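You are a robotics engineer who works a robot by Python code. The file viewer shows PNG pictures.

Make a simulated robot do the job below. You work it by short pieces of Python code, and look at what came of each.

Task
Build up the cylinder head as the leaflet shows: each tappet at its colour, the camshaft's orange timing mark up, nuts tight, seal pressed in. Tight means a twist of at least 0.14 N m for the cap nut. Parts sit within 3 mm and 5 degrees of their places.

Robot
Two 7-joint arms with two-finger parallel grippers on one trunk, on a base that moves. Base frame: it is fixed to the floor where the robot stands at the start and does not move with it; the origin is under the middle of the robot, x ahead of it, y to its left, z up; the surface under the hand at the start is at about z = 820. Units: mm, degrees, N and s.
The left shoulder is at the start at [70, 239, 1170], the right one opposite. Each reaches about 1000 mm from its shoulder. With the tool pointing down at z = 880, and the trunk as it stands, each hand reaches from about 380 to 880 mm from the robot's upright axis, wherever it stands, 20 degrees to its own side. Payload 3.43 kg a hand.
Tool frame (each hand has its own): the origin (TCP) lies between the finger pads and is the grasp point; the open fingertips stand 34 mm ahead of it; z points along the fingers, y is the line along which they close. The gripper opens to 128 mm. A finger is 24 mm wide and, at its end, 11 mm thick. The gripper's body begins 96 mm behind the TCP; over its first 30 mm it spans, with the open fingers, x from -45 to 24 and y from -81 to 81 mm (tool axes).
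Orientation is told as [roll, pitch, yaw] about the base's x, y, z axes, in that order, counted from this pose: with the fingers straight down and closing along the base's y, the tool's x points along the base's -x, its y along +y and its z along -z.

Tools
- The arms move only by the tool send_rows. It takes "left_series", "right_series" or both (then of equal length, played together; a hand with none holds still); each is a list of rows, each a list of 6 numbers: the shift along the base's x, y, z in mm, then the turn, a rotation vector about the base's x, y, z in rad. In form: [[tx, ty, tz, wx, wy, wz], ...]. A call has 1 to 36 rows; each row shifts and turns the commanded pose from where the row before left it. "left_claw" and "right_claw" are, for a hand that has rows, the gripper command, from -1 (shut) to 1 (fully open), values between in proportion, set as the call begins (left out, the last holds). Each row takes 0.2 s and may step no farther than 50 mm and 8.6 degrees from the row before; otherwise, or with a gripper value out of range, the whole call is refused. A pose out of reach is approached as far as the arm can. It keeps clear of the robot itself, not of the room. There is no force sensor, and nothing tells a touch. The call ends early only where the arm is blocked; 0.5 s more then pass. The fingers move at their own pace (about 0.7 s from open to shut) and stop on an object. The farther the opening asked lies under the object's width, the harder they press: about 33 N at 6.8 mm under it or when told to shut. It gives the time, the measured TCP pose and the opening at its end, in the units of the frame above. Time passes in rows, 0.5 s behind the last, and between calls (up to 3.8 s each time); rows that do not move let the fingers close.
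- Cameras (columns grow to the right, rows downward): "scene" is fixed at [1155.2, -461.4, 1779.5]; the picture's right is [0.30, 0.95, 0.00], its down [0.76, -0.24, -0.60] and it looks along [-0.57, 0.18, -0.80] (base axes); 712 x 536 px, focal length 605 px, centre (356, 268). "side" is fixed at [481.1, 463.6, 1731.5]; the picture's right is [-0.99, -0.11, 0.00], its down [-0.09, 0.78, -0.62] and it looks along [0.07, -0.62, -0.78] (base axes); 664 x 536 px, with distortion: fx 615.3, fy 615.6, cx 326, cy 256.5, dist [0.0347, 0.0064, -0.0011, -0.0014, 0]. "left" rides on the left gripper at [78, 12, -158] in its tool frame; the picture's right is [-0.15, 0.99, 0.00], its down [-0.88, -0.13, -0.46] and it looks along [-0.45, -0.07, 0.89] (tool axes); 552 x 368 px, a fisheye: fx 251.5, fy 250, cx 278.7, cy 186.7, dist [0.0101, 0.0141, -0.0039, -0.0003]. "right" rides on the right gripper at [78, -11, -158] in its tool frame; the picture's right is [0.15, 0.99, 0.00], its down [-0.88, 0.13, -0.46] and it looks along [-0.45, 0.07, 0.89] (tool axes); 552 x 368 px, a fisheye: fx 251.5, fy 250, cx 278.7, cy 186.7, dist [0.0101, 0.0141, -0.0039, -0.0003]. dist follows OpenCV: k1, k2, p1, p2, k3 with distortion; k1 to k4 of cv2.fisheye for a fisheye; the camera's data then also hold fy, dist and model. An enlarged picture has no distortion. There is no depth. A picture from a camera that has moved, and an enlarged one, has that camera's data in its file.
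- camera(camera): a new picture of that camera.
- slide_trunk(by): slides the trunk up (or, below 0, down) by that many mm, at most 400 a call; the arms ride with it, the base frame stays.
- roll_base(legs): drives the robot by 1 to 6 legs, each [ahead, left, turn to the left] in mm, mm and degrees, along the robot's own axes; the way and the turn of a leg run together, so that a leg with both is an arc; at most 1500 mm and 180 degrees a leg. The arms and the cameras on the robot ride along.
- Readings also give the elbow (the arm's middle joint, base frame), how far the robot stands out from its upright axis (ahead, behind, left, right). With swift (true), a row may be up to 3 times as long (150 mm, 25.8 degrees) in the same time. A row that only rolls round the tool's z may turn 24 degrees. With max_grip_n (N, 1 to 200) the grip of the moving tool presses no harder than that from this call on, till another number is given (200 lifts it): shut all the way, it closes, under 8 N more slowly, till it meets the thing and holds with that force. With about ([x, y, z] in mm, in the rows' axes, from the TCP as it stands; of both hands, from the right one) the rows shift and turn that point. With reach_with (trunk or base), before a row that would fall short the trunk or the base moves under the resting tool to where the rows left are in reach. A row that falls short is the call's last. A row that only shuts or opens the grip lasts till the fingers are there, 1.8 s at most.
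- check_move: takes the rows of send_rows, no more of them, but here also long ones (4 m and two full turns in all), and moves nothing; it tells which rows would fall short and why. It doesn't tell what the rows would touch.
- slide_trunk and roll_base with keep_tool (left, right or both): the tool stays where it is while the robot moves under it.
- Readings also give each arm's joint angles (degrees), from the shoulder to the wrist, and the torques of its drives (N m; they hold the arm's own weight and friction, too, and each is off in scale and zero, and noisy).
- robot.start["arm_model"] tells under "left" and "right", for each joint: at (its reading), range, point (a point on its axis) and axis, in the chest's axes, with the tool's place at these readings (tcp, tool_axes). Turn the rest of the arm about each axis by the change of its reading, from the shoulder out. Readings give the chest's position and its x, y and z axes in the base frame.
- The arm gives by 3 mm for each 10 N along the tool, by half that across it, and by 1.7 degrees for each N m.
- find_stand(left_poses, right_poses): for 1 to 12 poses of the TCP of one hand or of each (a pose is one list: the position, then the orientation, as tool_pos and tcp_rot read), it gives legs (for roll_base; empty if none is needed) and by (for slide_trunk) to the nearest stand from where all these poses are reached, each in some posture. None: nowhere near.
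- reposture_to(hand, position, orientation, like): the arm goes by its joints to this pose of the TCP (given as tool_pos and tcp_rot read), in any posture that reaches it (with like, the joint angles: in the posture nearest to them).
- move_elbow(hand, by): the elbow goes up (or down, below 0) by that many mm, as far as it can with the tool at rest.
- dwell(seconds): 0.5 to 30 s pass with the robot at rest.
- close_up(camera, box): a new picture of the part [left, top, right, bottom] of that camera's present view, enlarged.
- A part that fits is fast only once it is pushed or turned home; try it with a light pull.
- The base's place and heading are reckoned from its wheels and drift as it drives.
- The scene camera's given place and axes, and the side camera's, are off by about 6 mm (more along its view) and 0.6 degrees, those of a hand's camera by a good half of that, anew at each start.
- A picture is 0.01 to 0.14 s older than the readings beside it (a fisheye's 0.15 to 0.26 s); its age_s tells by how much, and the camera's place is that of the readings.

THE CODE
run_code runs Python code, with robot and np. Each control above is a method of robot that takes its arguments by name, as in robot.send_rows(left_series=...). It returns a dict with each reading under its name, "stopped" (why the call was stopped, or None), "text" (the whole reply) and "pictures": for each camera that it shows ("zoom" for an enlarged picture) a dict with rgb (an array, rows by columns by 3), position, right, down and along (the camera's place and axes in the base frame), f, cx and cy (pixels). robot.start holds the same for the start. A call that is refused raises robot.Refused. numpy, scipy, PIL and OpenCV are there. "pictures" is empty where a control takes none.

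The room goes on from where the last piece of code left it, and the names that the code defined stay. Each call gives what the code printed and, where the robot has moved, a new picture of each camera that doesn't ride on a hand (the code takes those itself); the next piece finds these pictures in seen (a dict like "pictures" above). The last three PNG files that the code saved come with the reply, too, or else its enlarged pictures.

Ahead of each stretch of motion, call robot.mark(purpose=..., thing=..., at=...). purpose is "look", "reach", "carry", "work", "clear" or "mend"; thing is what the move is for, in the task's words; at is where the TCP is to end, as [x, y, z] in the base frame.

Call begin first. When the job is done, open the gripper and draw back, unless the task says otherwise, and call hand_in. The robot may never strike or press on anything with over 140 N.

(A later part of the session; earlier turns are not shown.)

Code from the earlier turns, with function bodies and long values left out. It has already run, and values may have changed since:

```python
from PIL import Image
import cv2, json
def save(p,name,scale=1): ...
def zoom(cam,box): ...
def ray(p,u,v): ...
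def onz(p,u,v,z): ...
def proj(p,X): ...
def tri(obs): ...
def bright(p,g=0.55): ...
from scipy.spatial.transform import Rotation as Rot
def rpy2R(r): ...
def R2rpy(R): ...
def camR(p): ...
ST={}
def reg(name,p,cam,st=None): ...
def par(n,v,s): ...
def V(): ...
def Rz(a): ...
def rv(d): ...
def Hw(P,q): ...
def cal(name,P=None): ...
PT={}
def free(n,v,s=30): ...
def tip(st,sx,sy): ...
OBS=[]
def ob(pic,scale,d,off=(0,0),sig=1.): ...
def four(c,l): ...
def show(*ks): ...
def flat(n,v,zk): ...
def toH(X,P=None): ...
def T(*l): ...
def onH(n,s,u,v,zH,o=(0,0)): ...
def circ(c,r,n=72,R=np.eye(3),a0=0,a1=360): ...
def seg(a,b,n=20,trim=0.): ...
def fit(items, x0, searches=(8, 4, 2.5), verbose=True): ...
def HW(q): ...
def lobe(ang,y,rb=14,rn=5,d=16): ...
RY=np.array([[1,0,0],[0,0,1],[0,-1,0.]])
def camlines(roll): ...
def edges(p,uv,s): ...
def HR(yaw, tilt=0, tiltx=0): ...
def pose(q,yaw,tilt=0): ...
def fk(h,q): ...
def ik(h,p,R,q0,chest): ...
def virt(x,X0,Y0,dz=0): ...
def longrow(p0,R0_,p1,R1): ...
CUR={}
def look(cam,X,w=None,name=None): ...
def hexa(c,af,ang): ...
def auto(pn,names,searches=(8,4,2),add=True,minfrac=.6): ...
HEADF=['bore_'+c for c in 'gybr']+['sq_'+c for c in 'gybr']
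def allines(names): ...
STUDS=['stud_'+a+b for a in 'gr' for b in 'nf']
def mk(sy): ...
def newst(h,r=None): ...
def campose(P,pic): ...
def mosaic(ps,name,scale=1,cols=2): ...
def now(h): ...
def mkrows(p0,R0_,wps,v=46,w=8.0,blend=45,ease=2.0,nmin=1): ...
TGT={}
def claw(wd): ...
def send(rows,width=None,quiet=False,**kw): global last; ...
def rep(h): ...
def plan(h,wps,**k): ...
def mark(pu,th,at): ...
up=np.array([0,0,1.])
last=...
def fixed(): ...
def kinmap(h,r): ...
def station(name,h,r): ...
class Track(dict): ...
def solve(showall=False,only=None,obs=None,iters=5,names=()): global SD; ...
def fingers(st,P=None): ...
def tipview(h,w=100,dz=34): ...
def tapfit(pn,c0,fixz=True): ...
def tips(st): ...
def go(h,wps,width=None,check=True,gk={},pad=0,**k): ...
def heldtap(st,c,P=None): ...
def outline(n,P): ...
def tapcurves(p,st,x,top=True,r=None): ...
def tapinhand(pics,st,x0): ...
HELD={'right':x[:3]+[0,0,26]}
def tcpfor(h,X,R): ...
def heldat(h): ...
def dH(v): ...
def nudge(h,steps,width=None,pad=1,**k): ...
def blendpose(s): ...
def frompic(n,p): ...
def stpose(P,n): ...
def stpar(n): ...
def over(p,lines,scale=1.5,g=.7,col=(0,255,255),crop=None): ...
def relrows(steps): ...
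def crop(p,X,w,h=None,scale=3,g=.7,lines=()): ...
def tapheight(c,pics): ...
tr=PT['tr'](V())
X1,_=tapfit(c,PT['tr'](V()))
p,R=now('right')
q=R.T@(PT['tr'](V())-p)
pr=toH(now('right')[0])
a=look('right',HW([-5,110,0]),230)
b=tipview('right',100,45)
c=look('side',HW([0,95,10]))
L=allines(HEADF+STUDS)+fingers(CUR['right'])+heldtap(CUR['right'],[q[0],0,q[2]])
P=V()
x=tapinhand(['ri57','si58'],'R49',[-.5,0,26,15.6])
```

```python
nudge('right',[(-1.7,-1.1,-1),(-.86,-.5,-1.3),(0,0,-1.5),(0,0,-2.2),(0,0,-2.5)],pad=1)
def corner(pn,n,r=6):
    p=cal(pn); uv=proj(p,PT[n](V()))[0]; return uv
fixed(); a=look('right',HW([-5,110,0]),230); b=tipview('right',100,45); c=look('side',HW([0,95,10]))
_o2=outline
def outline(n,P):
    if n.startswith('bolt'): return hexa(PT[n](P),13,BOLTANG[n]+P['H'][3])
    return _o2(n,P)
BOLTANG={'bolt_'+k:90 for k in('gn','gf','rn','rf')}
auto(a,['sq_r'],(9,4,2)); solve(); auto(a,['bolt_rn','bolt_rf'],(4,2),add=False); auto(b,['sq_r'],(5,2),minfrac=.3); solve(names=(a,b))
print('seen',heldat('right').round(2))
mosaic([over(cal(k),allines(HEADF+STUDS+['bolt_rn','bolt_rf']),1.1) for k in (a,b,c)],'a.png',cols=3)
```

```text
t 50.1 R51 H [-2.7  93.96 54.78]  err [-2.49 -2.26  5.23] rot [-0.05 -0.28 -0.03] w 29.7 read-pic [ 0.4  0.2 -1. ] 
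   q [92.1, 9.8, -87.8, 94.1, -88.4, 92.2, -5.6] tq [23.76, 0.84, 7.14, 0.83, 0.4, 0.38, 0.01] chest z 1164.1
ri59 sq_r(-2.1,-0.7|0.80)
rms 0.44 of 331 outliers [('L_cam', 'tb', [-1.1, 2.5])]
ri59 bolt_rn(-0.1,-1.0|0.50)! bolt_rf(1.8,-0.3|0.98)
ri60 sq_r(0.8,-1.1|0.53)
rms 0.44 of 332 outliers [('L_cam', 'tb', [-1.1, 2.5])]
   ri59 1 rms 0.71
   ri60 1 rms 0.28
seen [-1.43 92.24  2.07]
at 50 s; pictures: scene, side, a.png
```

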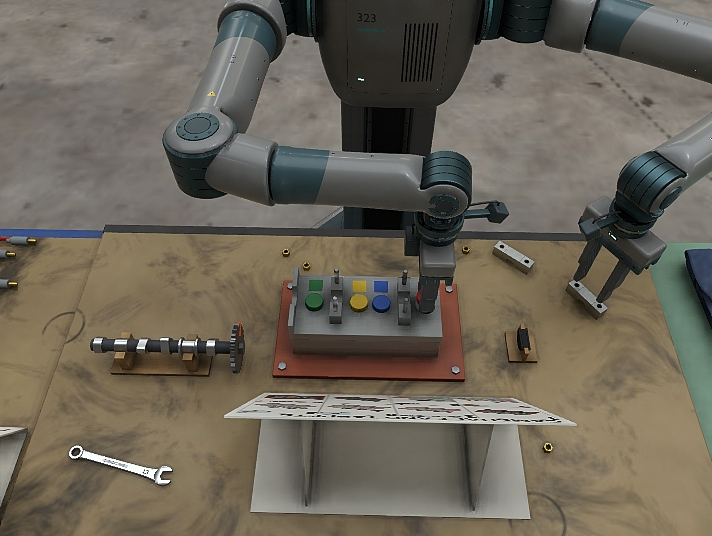

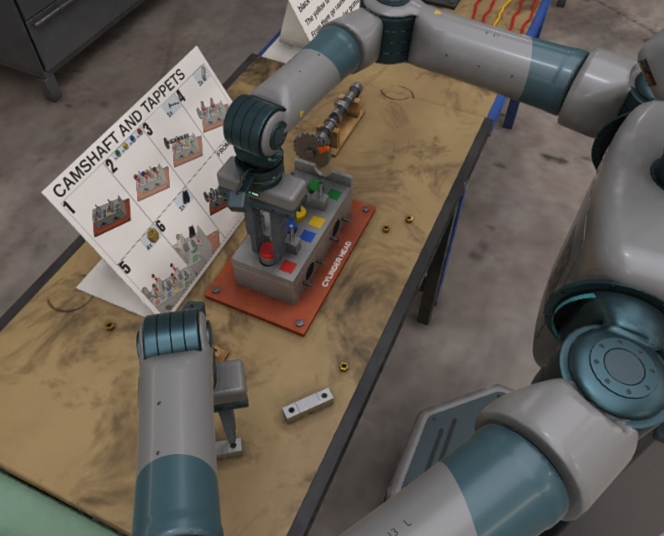

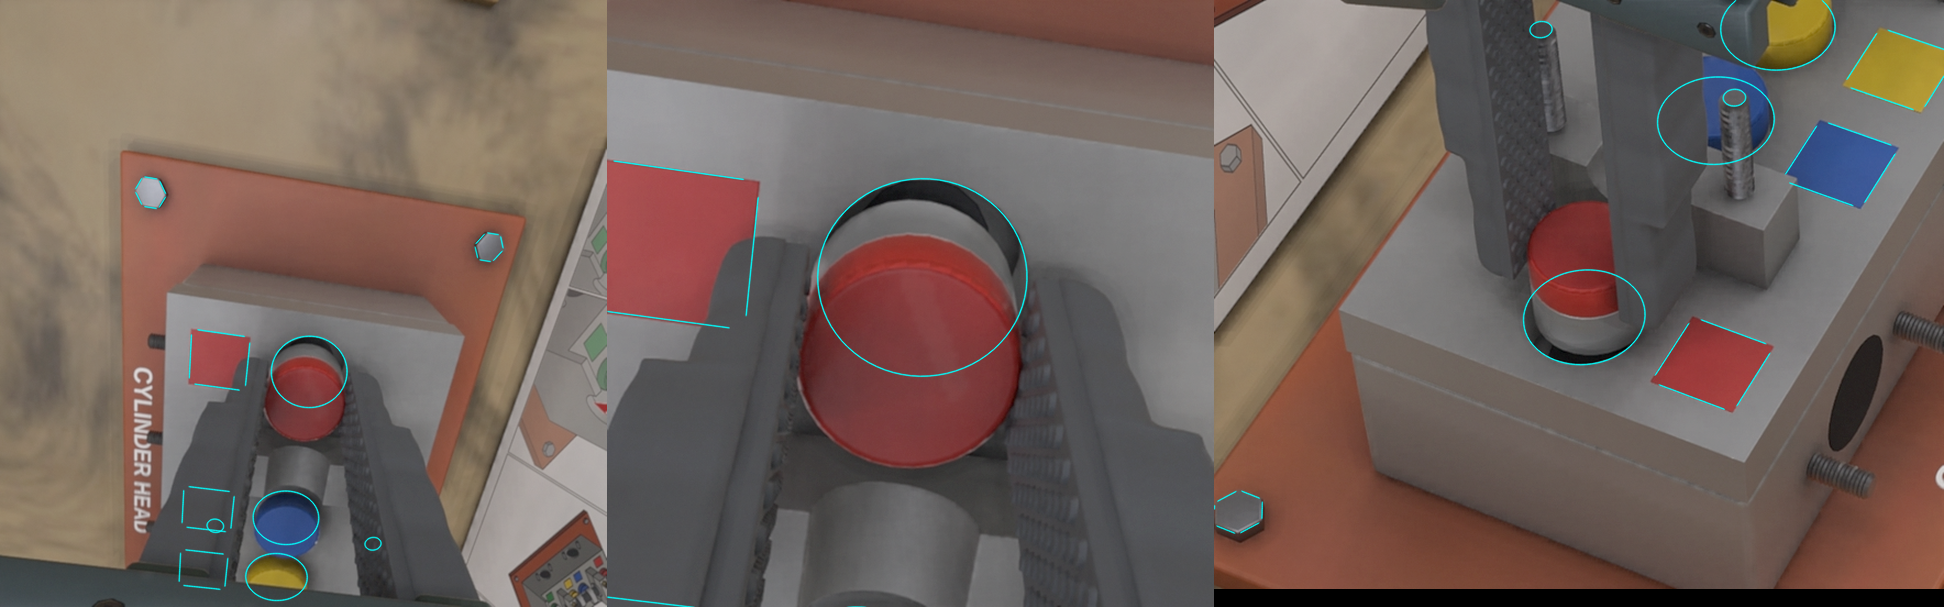

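```python
ob(a,1.1,{'bolt_rn':(150,192),'bolt_rf':(491,247),'deck_n':(168,292),'deck_f':(464,337)},sig=1.)
tips(CUR['right']); ob(c,1.1,{'tip_%s_1_1'%CUR['right']:(1513,278)},off=(1214,0),sig=1.5)
solve(names=(a,b,c)); rep('right')
x=tapinhand([b,c],CUR['right'],[-1.4,0,26.7,15.6]); HELD['right']=x[:3]+[0,0,26]; print('bottom',heldat('right').round(2),toH(PT['bore_r'](V())).round(2))
newst('right'); rep('right')
```

```text
rms 0.44 of 337 outliers [('L_cam', 'tb', [-1.1, 2.5])]
   ri59 5 rms 0.55
   ri60 1 rms 0.16
   si61 1 rms 0.20
t 50.1 R51 H [-2.02 93.41 54.12]  err [-1.9  -2.87  4.47] rot [-0.1  -0.28  0.01] w 29.7 read-pic [ 0.4  0.2 -1. ] 
   q [92.1, 9.8, -87.8, 94.1, -88.4, 92.2, -5.6] tq [23.76, 0.84, 7.14, 0.83, 0.4, 0.38, 0.01] chest z 1164.1
  fit [-1.74  0.15 27.63 15.78] n 275 med 0.51
bottom [-1.44 91.63  0.5 ] [-0.   94.87  0.  ]
t 50.1 R52 H [-2.59 93.86 54.64]  err [-2.46 -2.43  4.99] rot [-0.07 -0.28 -0.02] w 29.7 read-pic [ 0.4  0.2 -1. ] 
   q [92.1, 9.8, -87.8, 94.1, -88.4, 92.2, -5.6] tq [23.76, 0.84, 7.14, 0.83, 0.4, 0.38, 0.01] chest z 1164.1
at 50 s; pictures: b.png
```

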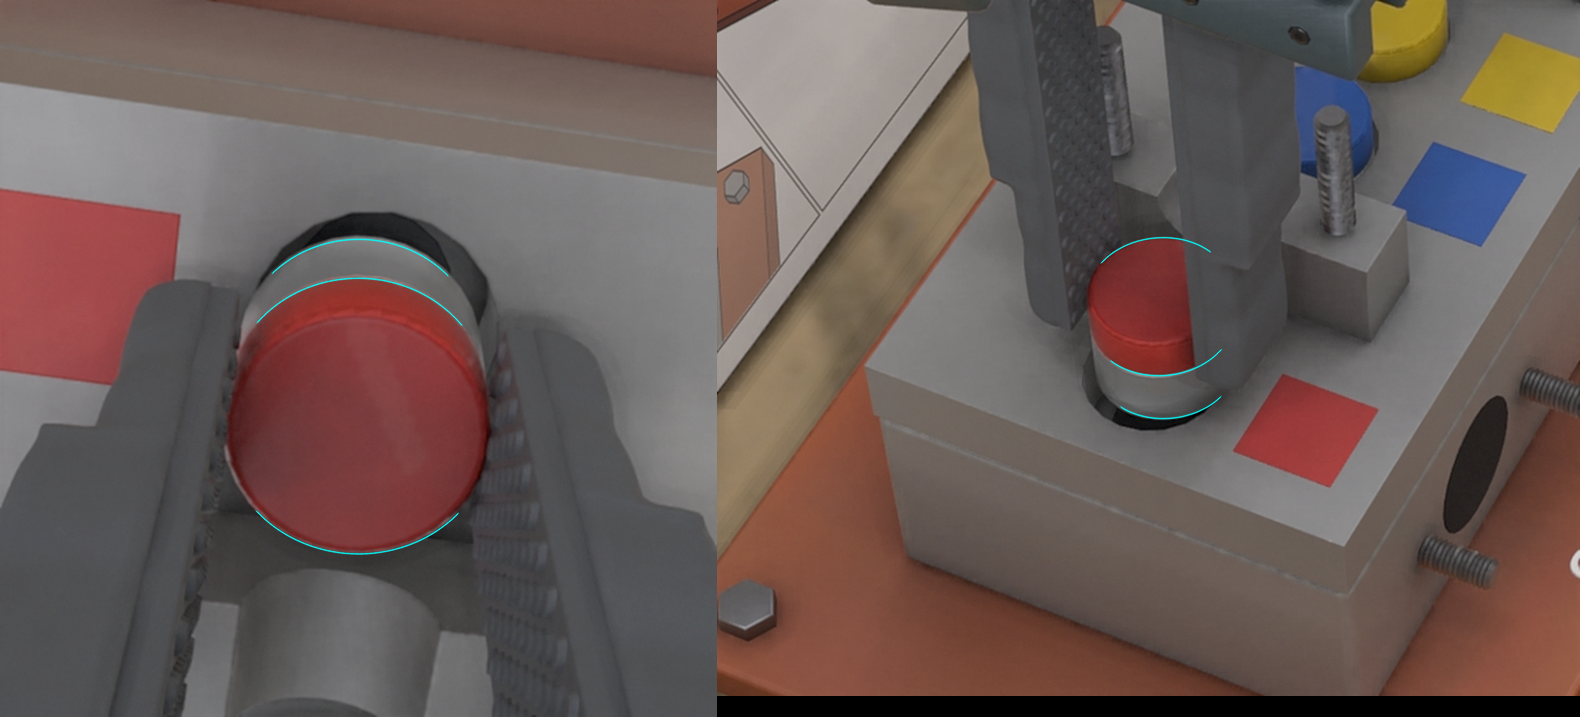

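```python
mark('mend','red tappet',HW([0,95,35]))
nudge('right',[(.2,.4,3.6),(.5,1,0),(.5,1,0),(.25,.5,0),(0,0,-.5),(0,0,-.8)],pad=0)
def redlook():
    global a,b,c
    fixed(); a=look('right',HW([-5,110,0]),230); b=tipview('right',100,45); c=look('side',HW([0,95,10]))
    auto(a,['sq_r'],(9,4,2)); solve(); auto(a,['bolt_rn','bolt_rf'],(4,2),minfrac=.45); auto(b,['sq_r'],(5,2),minfrac=.3); solve(names=(a,b))
    print('seen',heldat('right').round(2),toH(now('right')[0]).round(2))
    mosaic([over(cal(k),allines(HEADF+STUDS+['bolt_rn','bolt_rf']),1.1) for k in (a,b,c)],'a.png',cols=3)
redlook()
```

```text
t 51.7 R54 H [-1.24 95.75 53.11]  err [-0.11 -1.   -3.83] rot [0.01 0.17 0.02] w 29.7 read-pic [ 1.  -2.2 -1. ] 
   q [92.1, 9.4, -87.8, 93.4, -88.3, 92.3, -5.8] tq [26.93, 0.97, 9.74, -0.43, -0.01, -0.04, -0.11] chest z 1163.9
ri62 sq_r(-1.0,-0.5|0.77)
rms 0.44 of 338 outliers [('L_cam', 'tb', [-1.1, 2.5])]
ri62 bolt_rn(0.0,0.1|0.50) bolt_rf(-0.6,0.1|0.68)
ri63 sq_r(-0.3,-1.2|0.47)
rms 0.44 of 341 outliers [('L_cam', 'tb', [-1.1, 2.5])]
   ri62 3 rms 0.23
   ri63 1 rms 0.37
seen [-0.31 93.85 -0.17] [-0.76 95.58 53.45]
at 52 s; pictures: scene, side, a.png
```

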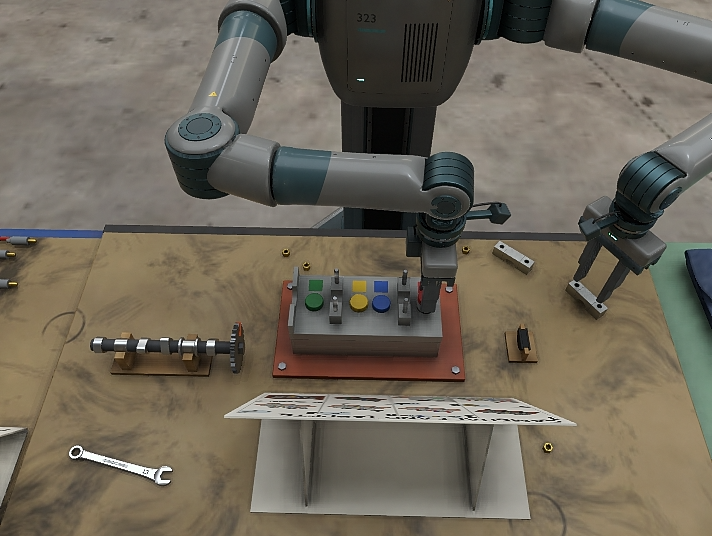

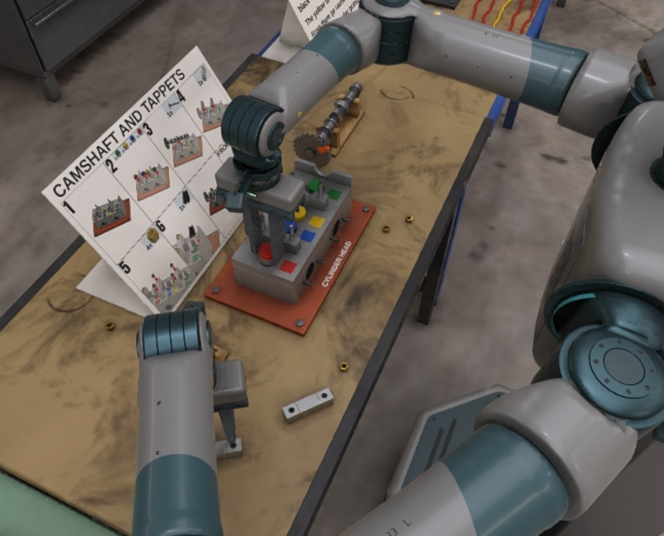

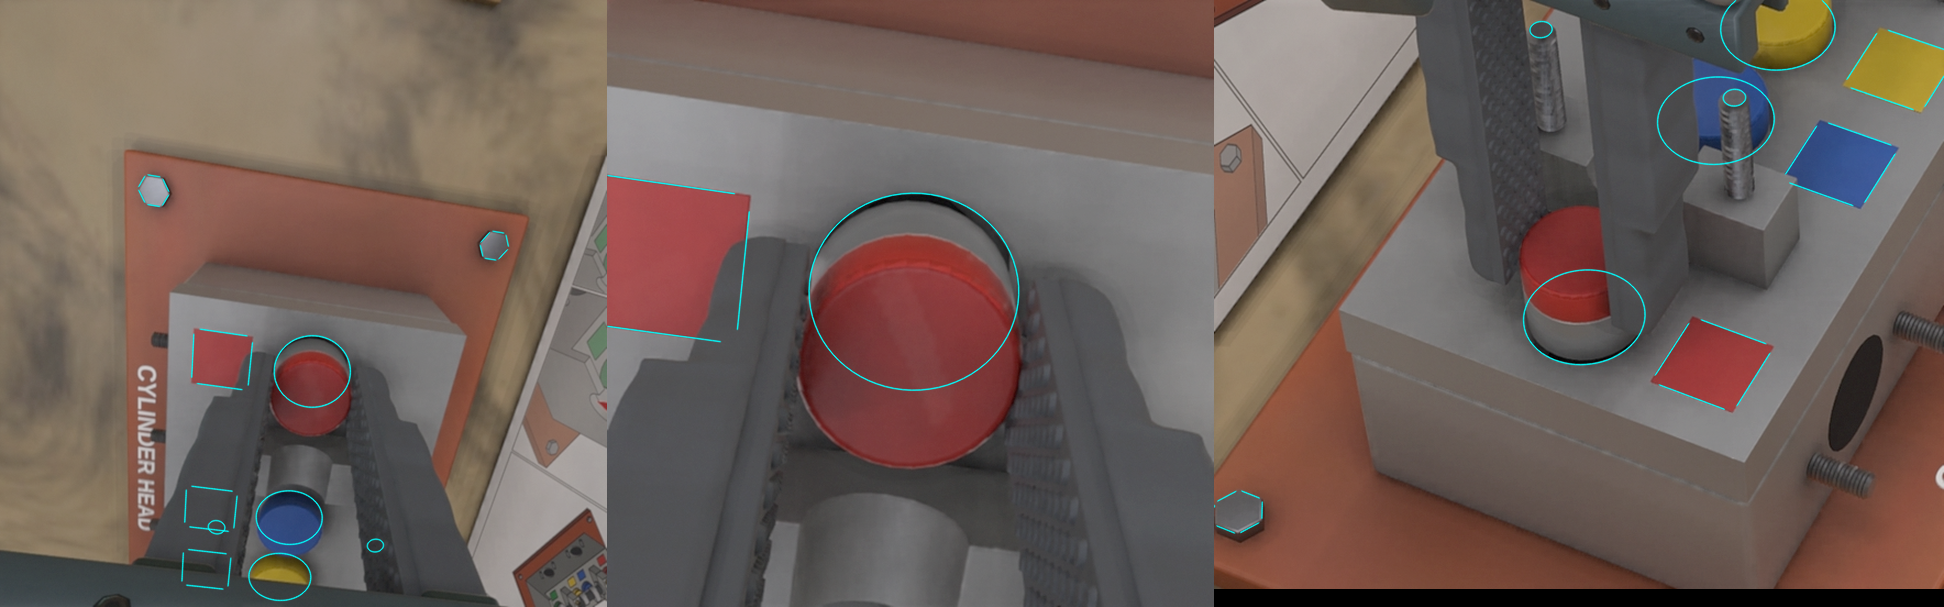

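```python
nudge('right',[(.15,.55,.4),(.15,.55,0),(0,0,-1),(0,0,-1.5),(0,0,-1.5)],pad=0)
redlook()
```

```text
t 53.1 R56 H [-0.22 96.68 49.16]  err [ 0.23 -0.   -0.7 ] rot [-0.3   0.03 -0.04] w 29.5 read-pic [ 0.3 -1.2 -0.9] 
   q [91.8, 9.1, -88.1, 93.2, -88.6, 92.2, -5.8] tq [26.87, -1.3, 10.67, 0.28, 0.42, -0.68, 0.04] chest z 1163.4
ri65 sq_r(1.3,-0.9|0.75)
rms 0.44 of 342 outliers [('L_cam', 'tb', [-1.1, 2.5])]
ri65 bolt_rn(0.0,0.8|0.47) bolt_rf(-1.7,0.5|0.70)
ri66 sq_r(-0.0,-1.3|0.42)
rms 0.44 of 345 outliers [('L_cam', 'tb', [-1.1, 2.5])]
   ri65 3 rms 0.48
   ri66 1 rms 0.56
seen [-0.13 94.49 -3.44] [-0.58 96.46 50.18]
at 53 s; pictures: scene, side, a.png
```

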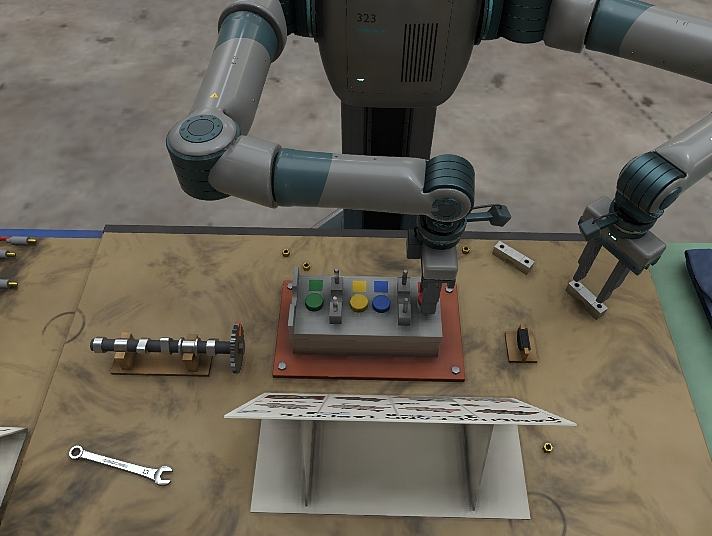

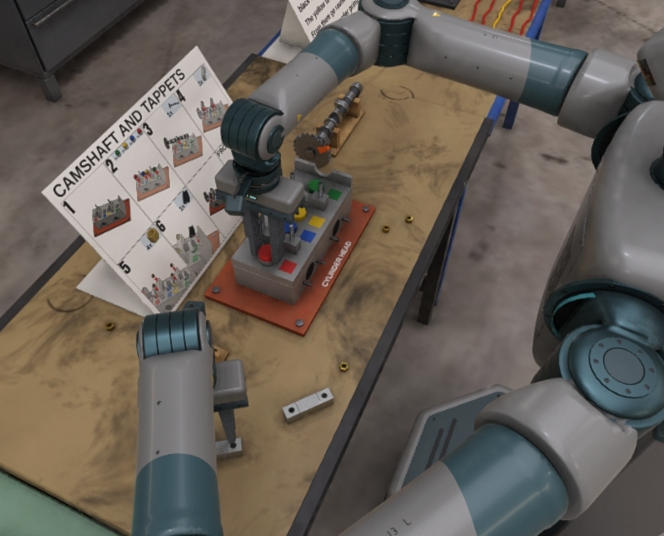

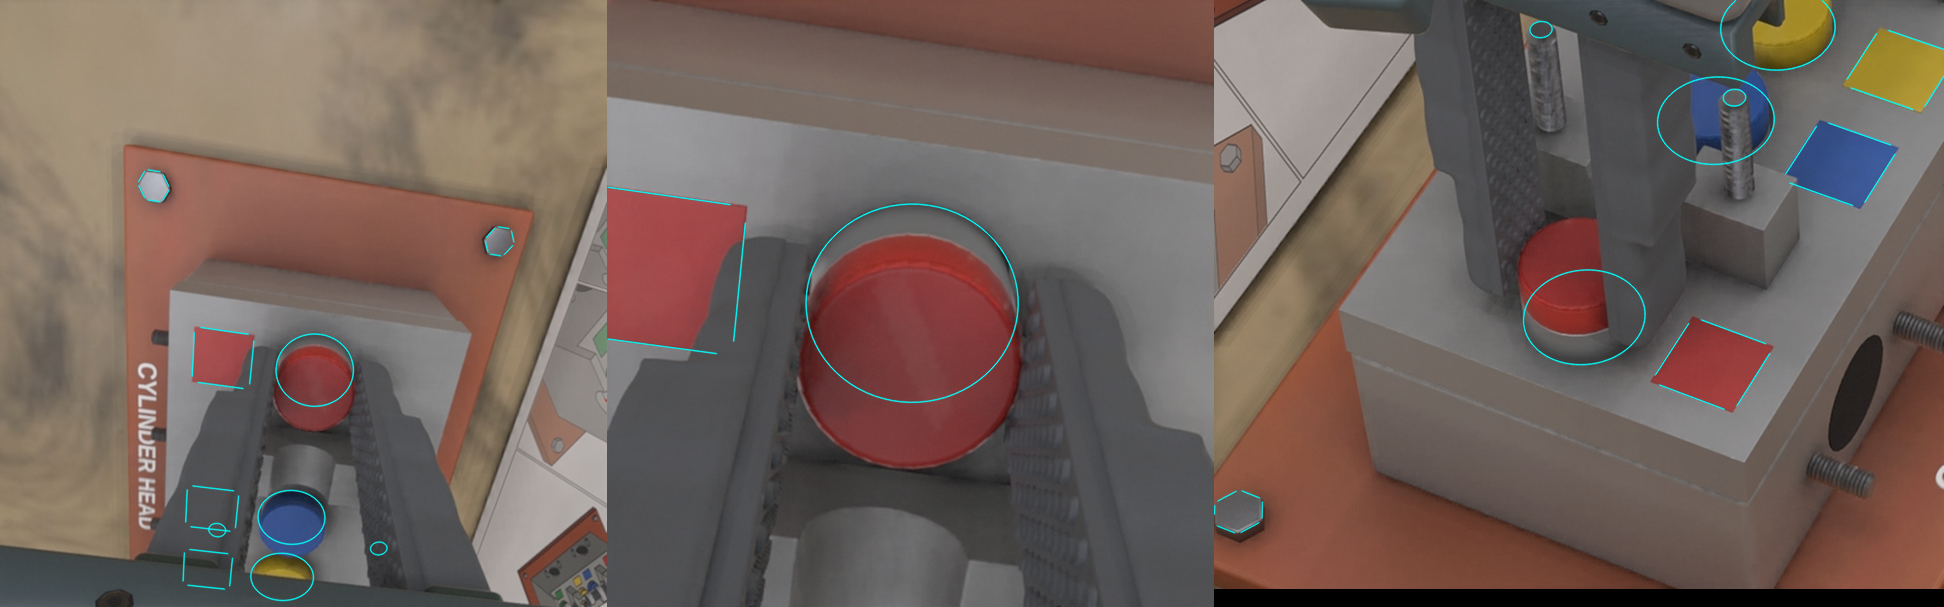

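```python
mark('carry','red tappet',HW([0,95,37]))
nudge('right',[(.1,-.2,-3.5),(0,-.1,-4.7),(0,0,-4)],pad=0)
mark('clear','red tappet',HW([0,95,125]))
send({'right':[[0.]*6]},{'right':46})
fixed(); a=look('side',HW([70,-340,-33])); b=look('scene',HW([70,-350,-33])); print(a,b)
c0=np.array([70.2,-360.7,-33.1])
def camlines(roll,angs=(60,120,240,300)):
    L=[]
    for y,an in zip((19,-19,-95,95),angs):
        for e in (-7,7): L.append(lobe(an+roll,y+e,14,5,15))
    for y in (42.5,45.5,68.5,71.5): L.append(circ([0,y,0],16.5,R=RY))
    for y in (-68,-46): L.append(circ([0,y,0],12,R=RY))
    L.append(circ([0,-108,0],11,R=RY))
    for y in (134,141): L.append(circ([0,y,0],42,R=RY))
    L.append(np.array([[0,141,0],[44*np.sin(np.radians(roll)),141,44*np.cos(np.radians(roll))]]))
    return L
Ls=[HW(l+c0) for l in camlines(-60)]
mosaic([over(cal(a),[],1.4),over(cal(a),Ls,1.4)],'a.png'); Image.fromarray(over(cal(b),Ls,2)).save('b.png')
```

```text
t 54.0 R58 H [-0.43 96.48 39.74]  err [0.05 0.32 1.77] rot [-0.14  0.12 -0.01] w 29.5 read-pic [ 0.4 -1.7  0. ] 
   q [91.0, 9.0, -88.7, 93.1, -89.4, 91.7, -5.8] tq [26.32, -3.15, 11.11, -0.19, 0.42, -1.4, -0.05] chest z 1163.4
t 54.8 R60 H [6.000e-02 9.811e+01 3.838e+01]  err [0.54 1.95 0.4 ] rot [ 0.37  0.18 -0.  ] w 45.5 read-pic [ 0.8 -1.9  0.2] 
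   q [90.8, 9.2, -88.5, 93.3, -89.4, 91.3, -5.8] tq [27.41, 0.78, 9.82, 0.07, 0.17, -0.01, -0.09] chest z 1163.4
si68 sc69
at 55 s; pictures: scene, side, a.png, b.png
```

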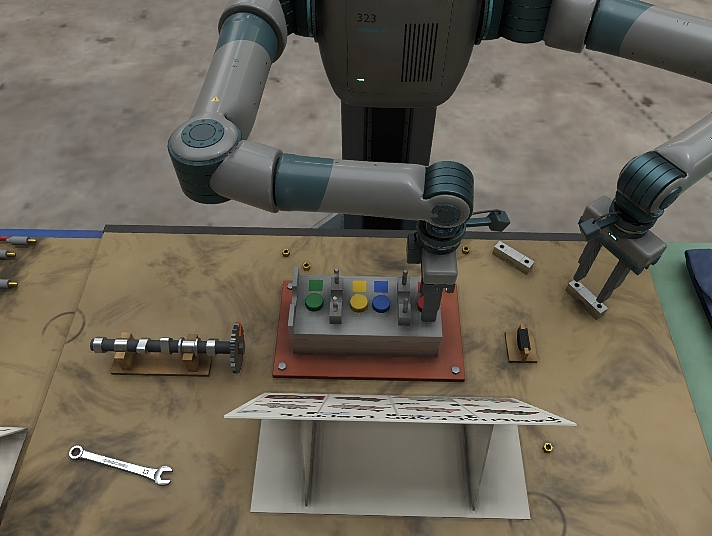

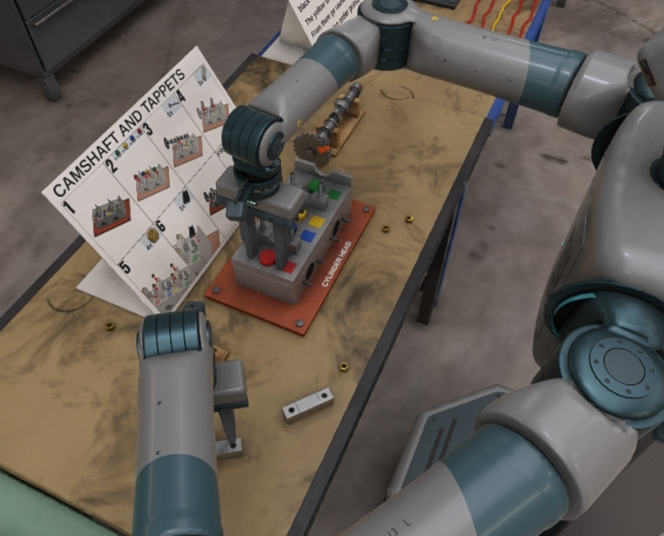

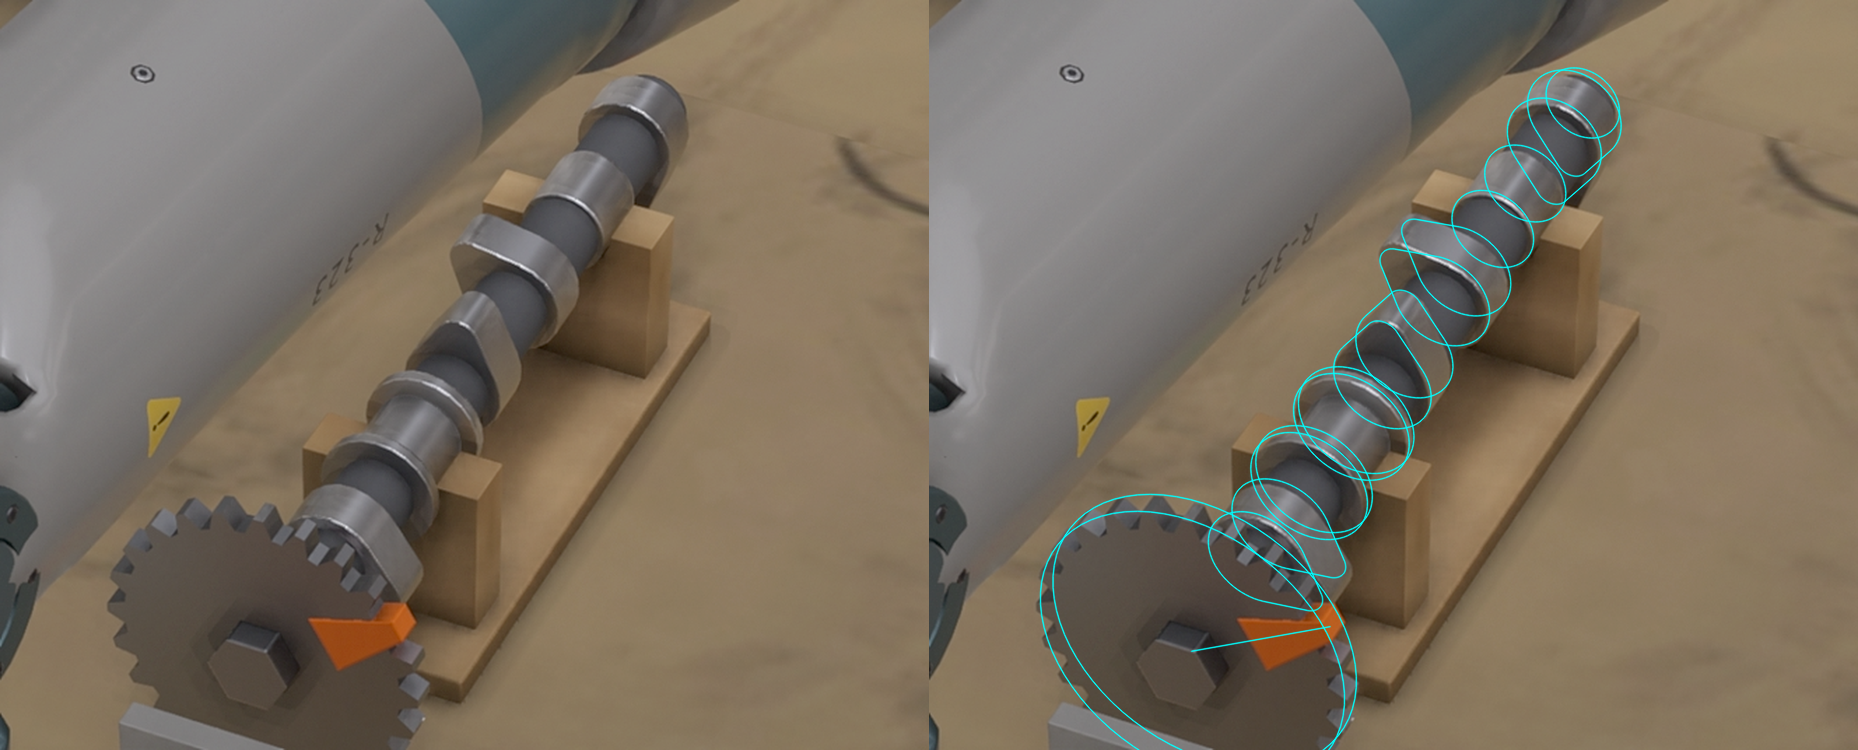

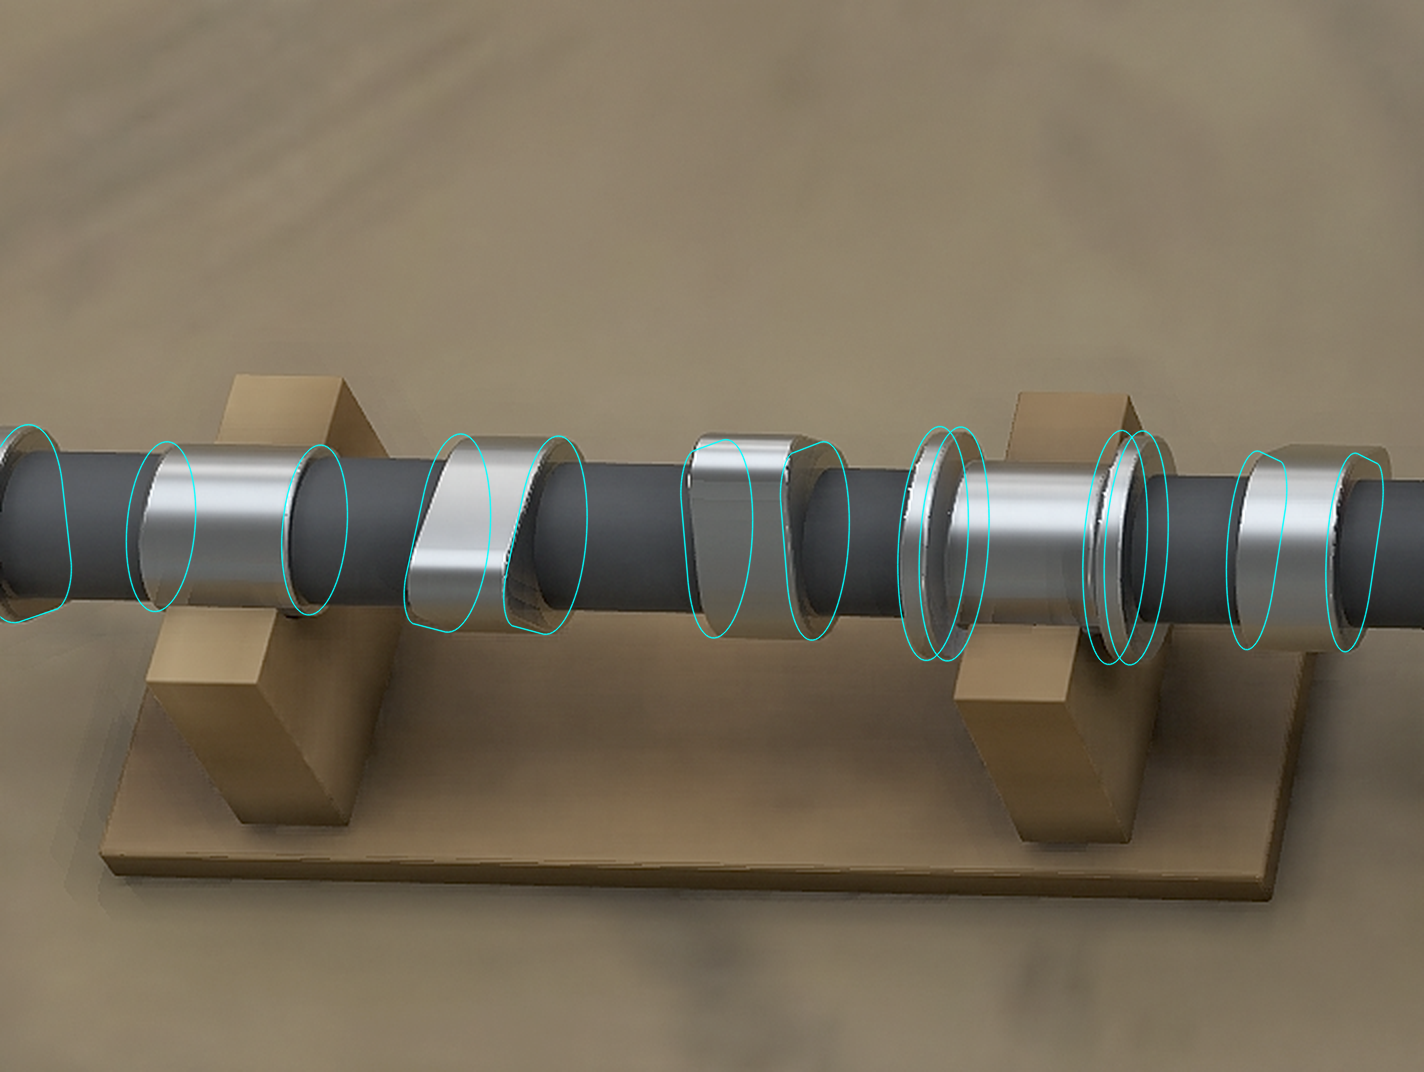

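```python
CMD={h:[ST[CUR[h]]['p0'].copy(),ST[CUR[h]]['R0'].copy()] for h in('left','right')}; LOG=[]
_send=send
def send(rows,width=None,quiet=False,**kw):
    for h,x in rows.items():
        for r_ in x:
            CMD[h][0]=CMD[h][0]+r_[:3]; CMD[h][1]=rv(np.degrees(r_[3:]))@CMD[h][1]
    r=_send(rows,width,quiet,**kw)
    for h in rows:
        s=ST[CUR[h]]; e=dH([0,0,0])+Rz(V()['H'][3]).T@(s['p0']-CMD[h][0]); s['cmd']=[CMD[h][0].copy(),CMD[h][1].copy()]
        if not quiet: print('   meas-cmd',e.round(1),(Rz(V()['H'][3]).T@Rot.from_matrix(s['R0']@CMD[h][1].T).as_rotvec(degrees=True)).round(2))
    return r
def plan(h,wps,tail=None,**k):
    p,R=now(h); Rl=R
    for x in wps:
        if len(x)>1 and x[1] is not None: Rl=x[1]
    end=np.array(wps[-1][0],float); TGT[h]=(end,Rl); extra=[]
    if tail:
        prev=np.array(wps[-2][0],float) if len(wps)>1 else p; u=(end-prev)/np.linalg.norm(end-prev)
        wps=list(wps[:-1])+[(end-u*sum(tail),*wps[-1][1:])]; extra=[[*map(float,u*d),0.,0.,0.] for d in tail]
    return mkrows(p,R,wps,**k)+extra
A=np.array([70.2,-341.0,-33.3]); Rp=HR(-90,-38); zt_=Rp[:,2]; pr=toH(now('right')[0])
G=HW(A)-28.5*zt_
mark('reach','camshaft',G)
go('right',[(HW([pr[0],pr[1],125]),HR(-90),28),(HW([0,-100,128]),HR(-90,-12),70),(G-125*zt_+dH([30,25,0]),HR(-90,-36),60),(G-75*zt_,Rp,20),(G-36*zt_,Rp)],v=46,tail=(4,2,1))
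fixed(); a=look('right',HW(A+[0,55,0]),230); b=look('right',HW(A+[0,10,0]),110); c=look('side',HW(A+[0,20,0])); d=look('scene',HW([0,57,10]))
c0=A-[0,19,0]
def camlines(roll,angs=(55,125,235,305)):
    L=[]
    for y,an in zip((19,-19,-95,95),angs):
        for e in (-7,7): L.append(lobe(an+roll,y+e,14,5,15.5))
    for y in (42.5,45.5,68.5,71.5): L.append(circ([0,y,0],16.5,R=RY))
    for y in (-67,-47): L.append(circ([0,y,0],12,R=RY))
    L.append(circ([0,-108,0],11,R=RY))
    for y in (134,141): L.append(circ([0,y,0],42,R=RY))
    L.append(np.array([[0,134,0],[44*np.sin(np.radians(roll)),134,44*np.cos(np.radians(roll))]]))
    return L
Ls=[HW(l+c0) for l in camlines(-60)]+fingers(CUR['right']); print(a,b,c,d,'red height',tapheight('r',[d]),'blue',tapheight('b',[d]))
print(mosaic([over(cal(k),Ls,1.4) for k in(a,b,c)],'a.png'))
```

```text
t 59.3 R62 H [  29.26 -343.21   15.83]  err [-1.23 -2.21 -1.69] rot [0.19 0.22 0.02] w 45.5 read-pic [-0.1 -2.4  1.3] 
   q [80.3, 72.0, -89.3, 126.0, -130.9, 64.6, -26.5] tq [14.8, 2.7, 9.79, 1.08, -0.5, -0.25, 0.02] chest z 1169.7
   meas-cmd [-1.2 -2.5 -1.5] [0.19 0.25 0.07]
ri70 ri71 si72 sc73 red height 10.014560422600855 blue 8.810989332595812
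[(0, 0), (772, 0), (0, 772)]
at 59 s; pictures: scene, side, a.png
```

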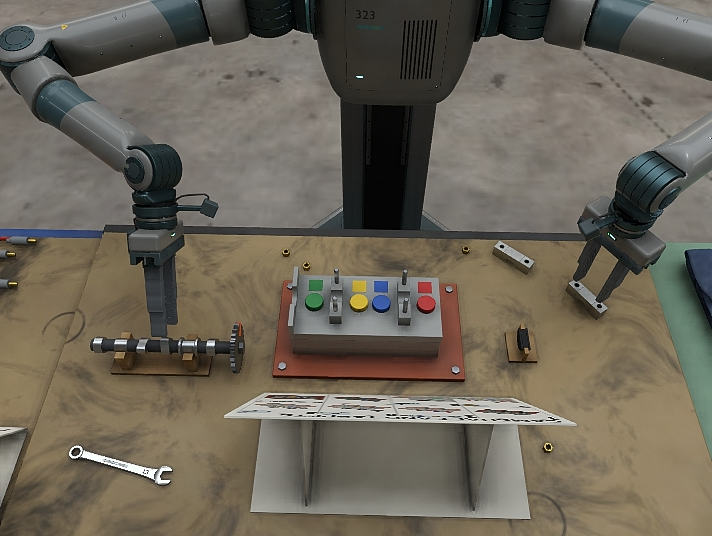

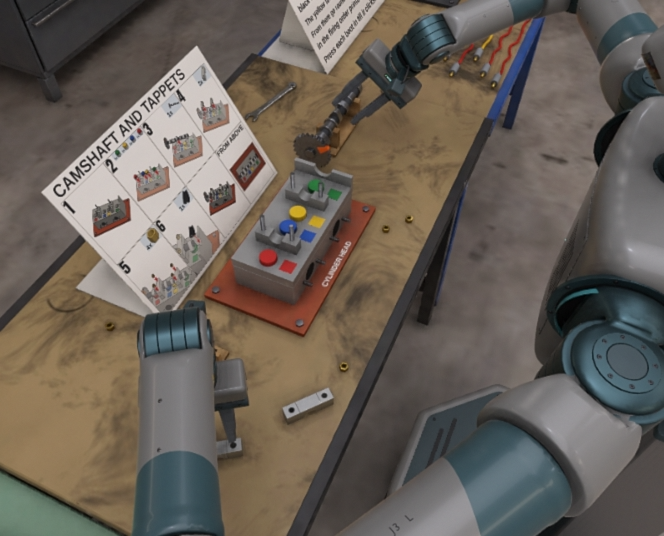

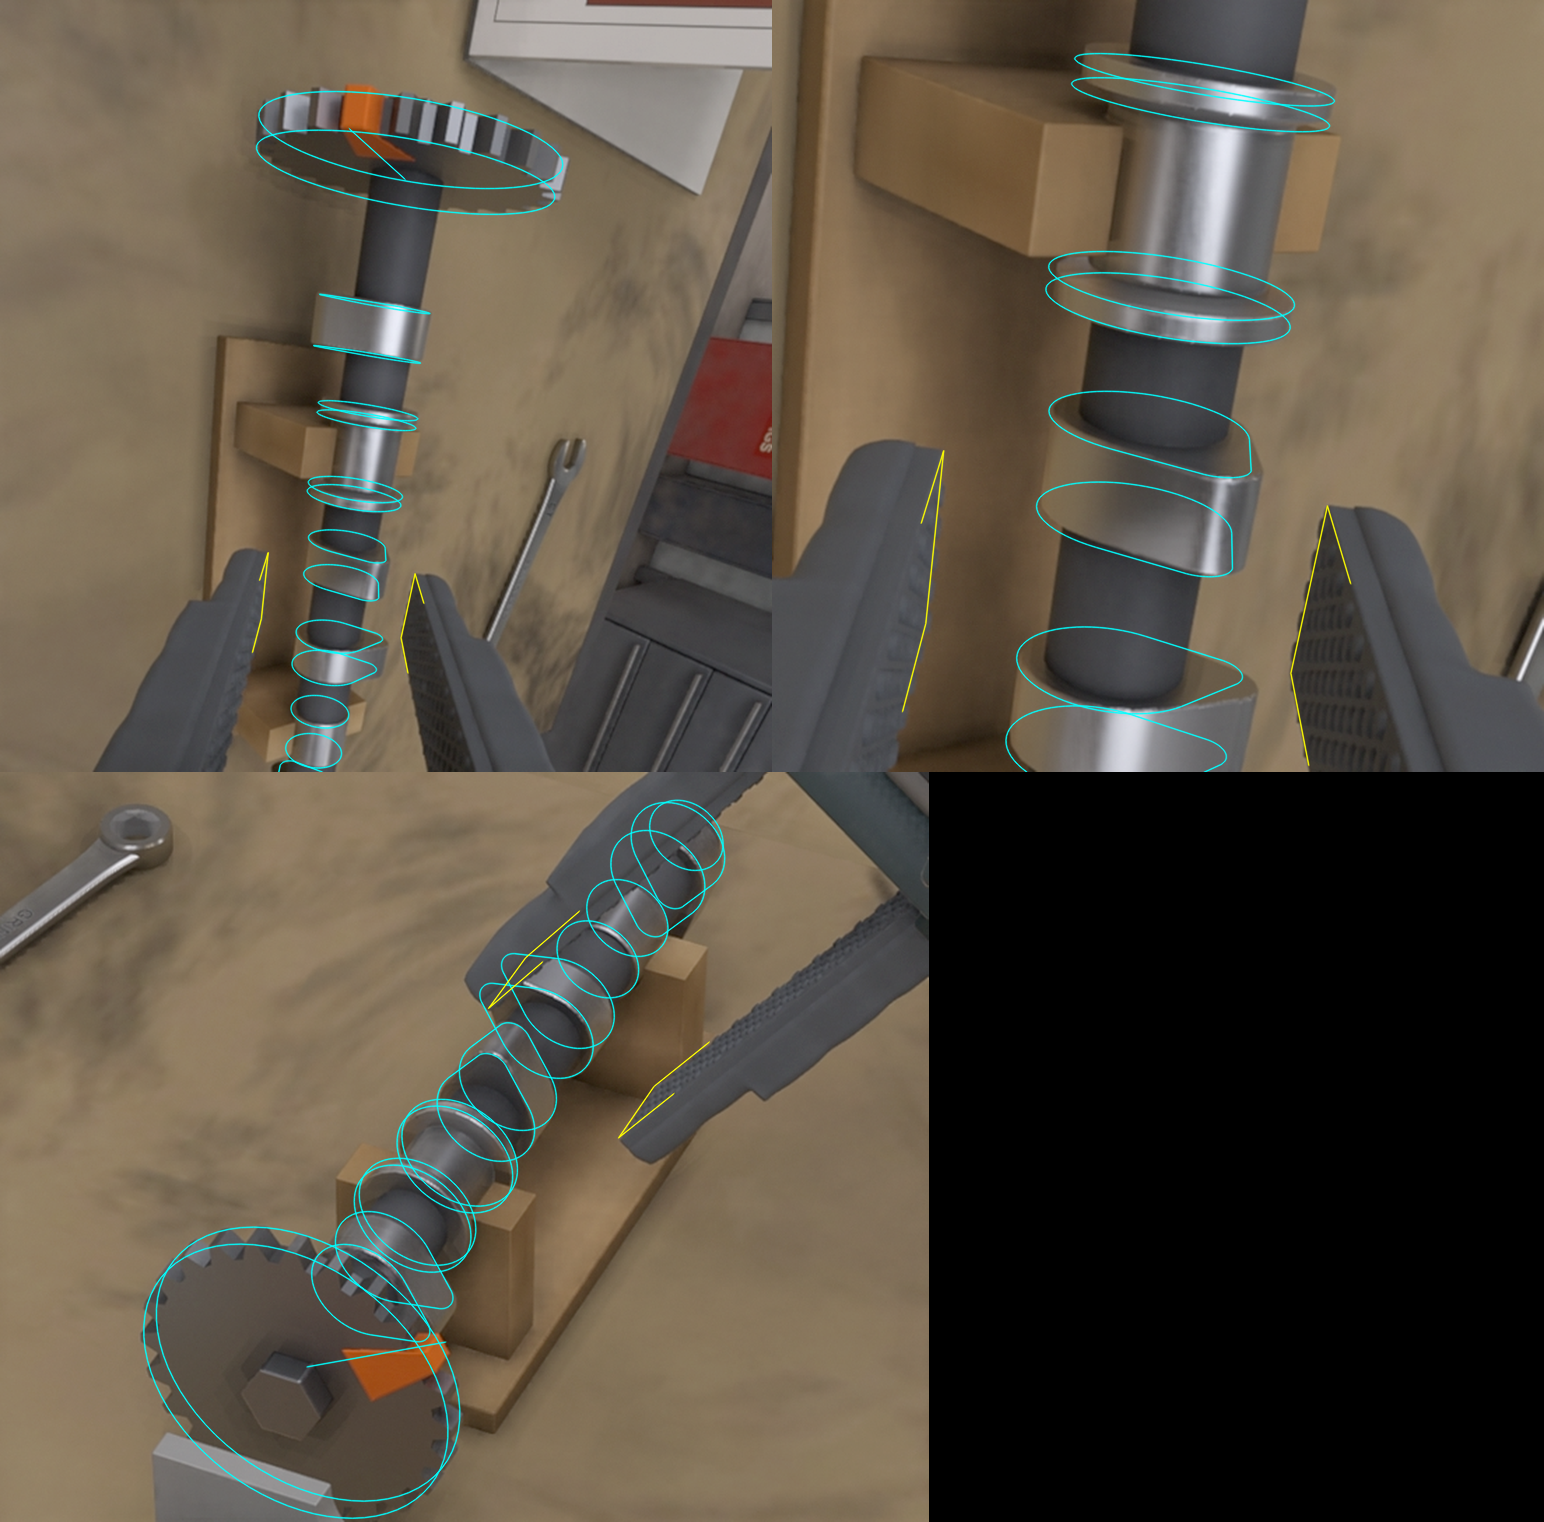

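```python
def rectify(pn,origin,ex,ey,half,res=.1,g=.7,grid=5):
    p=cal(pn); t=np.arange(-half,half,res)+res/2; X,Y=np.meshgrid(t,t); W=origin+X[...,None]*ex+Y[...,None]*ey
    uv=proj(p,W.reshape(-1,3)).reshape(*X.shape,2).astype(np.float32)-.5
    im=cv2.remap(bright(p,g),uv[...,0],uv[...,1],cv2.INTER_CUBIC); n=im.shape[0]
    if grid:
        for k in np.arange(-half//grid*grid,half+.1,grid):
            for j in np.arange(-half//grid*grid,half+.1,grid): cv2.circle(im,(int((k+half)/res),int((j+half)/res)),3 if k==0 and j==0 else 1,(0,255,255),-1)
    return im
ex,ey=dH([1,0,0]),np.array([0,0,-1.])
ims=[rectify(pn,HW(c0+[0,y,0]),ex,ey,28) for pn,y in(('si68',26),('si68',-12),('ri71',26),('ri71',-12),('L_cam',26),('L_cam',-12))]
for im in ims: cv2.circle(im,(280,280),140,(255,0,255),1)
mosaic(ims,'a.png',cols=3)
```

```text
at 59 s; pictures: a.png
```

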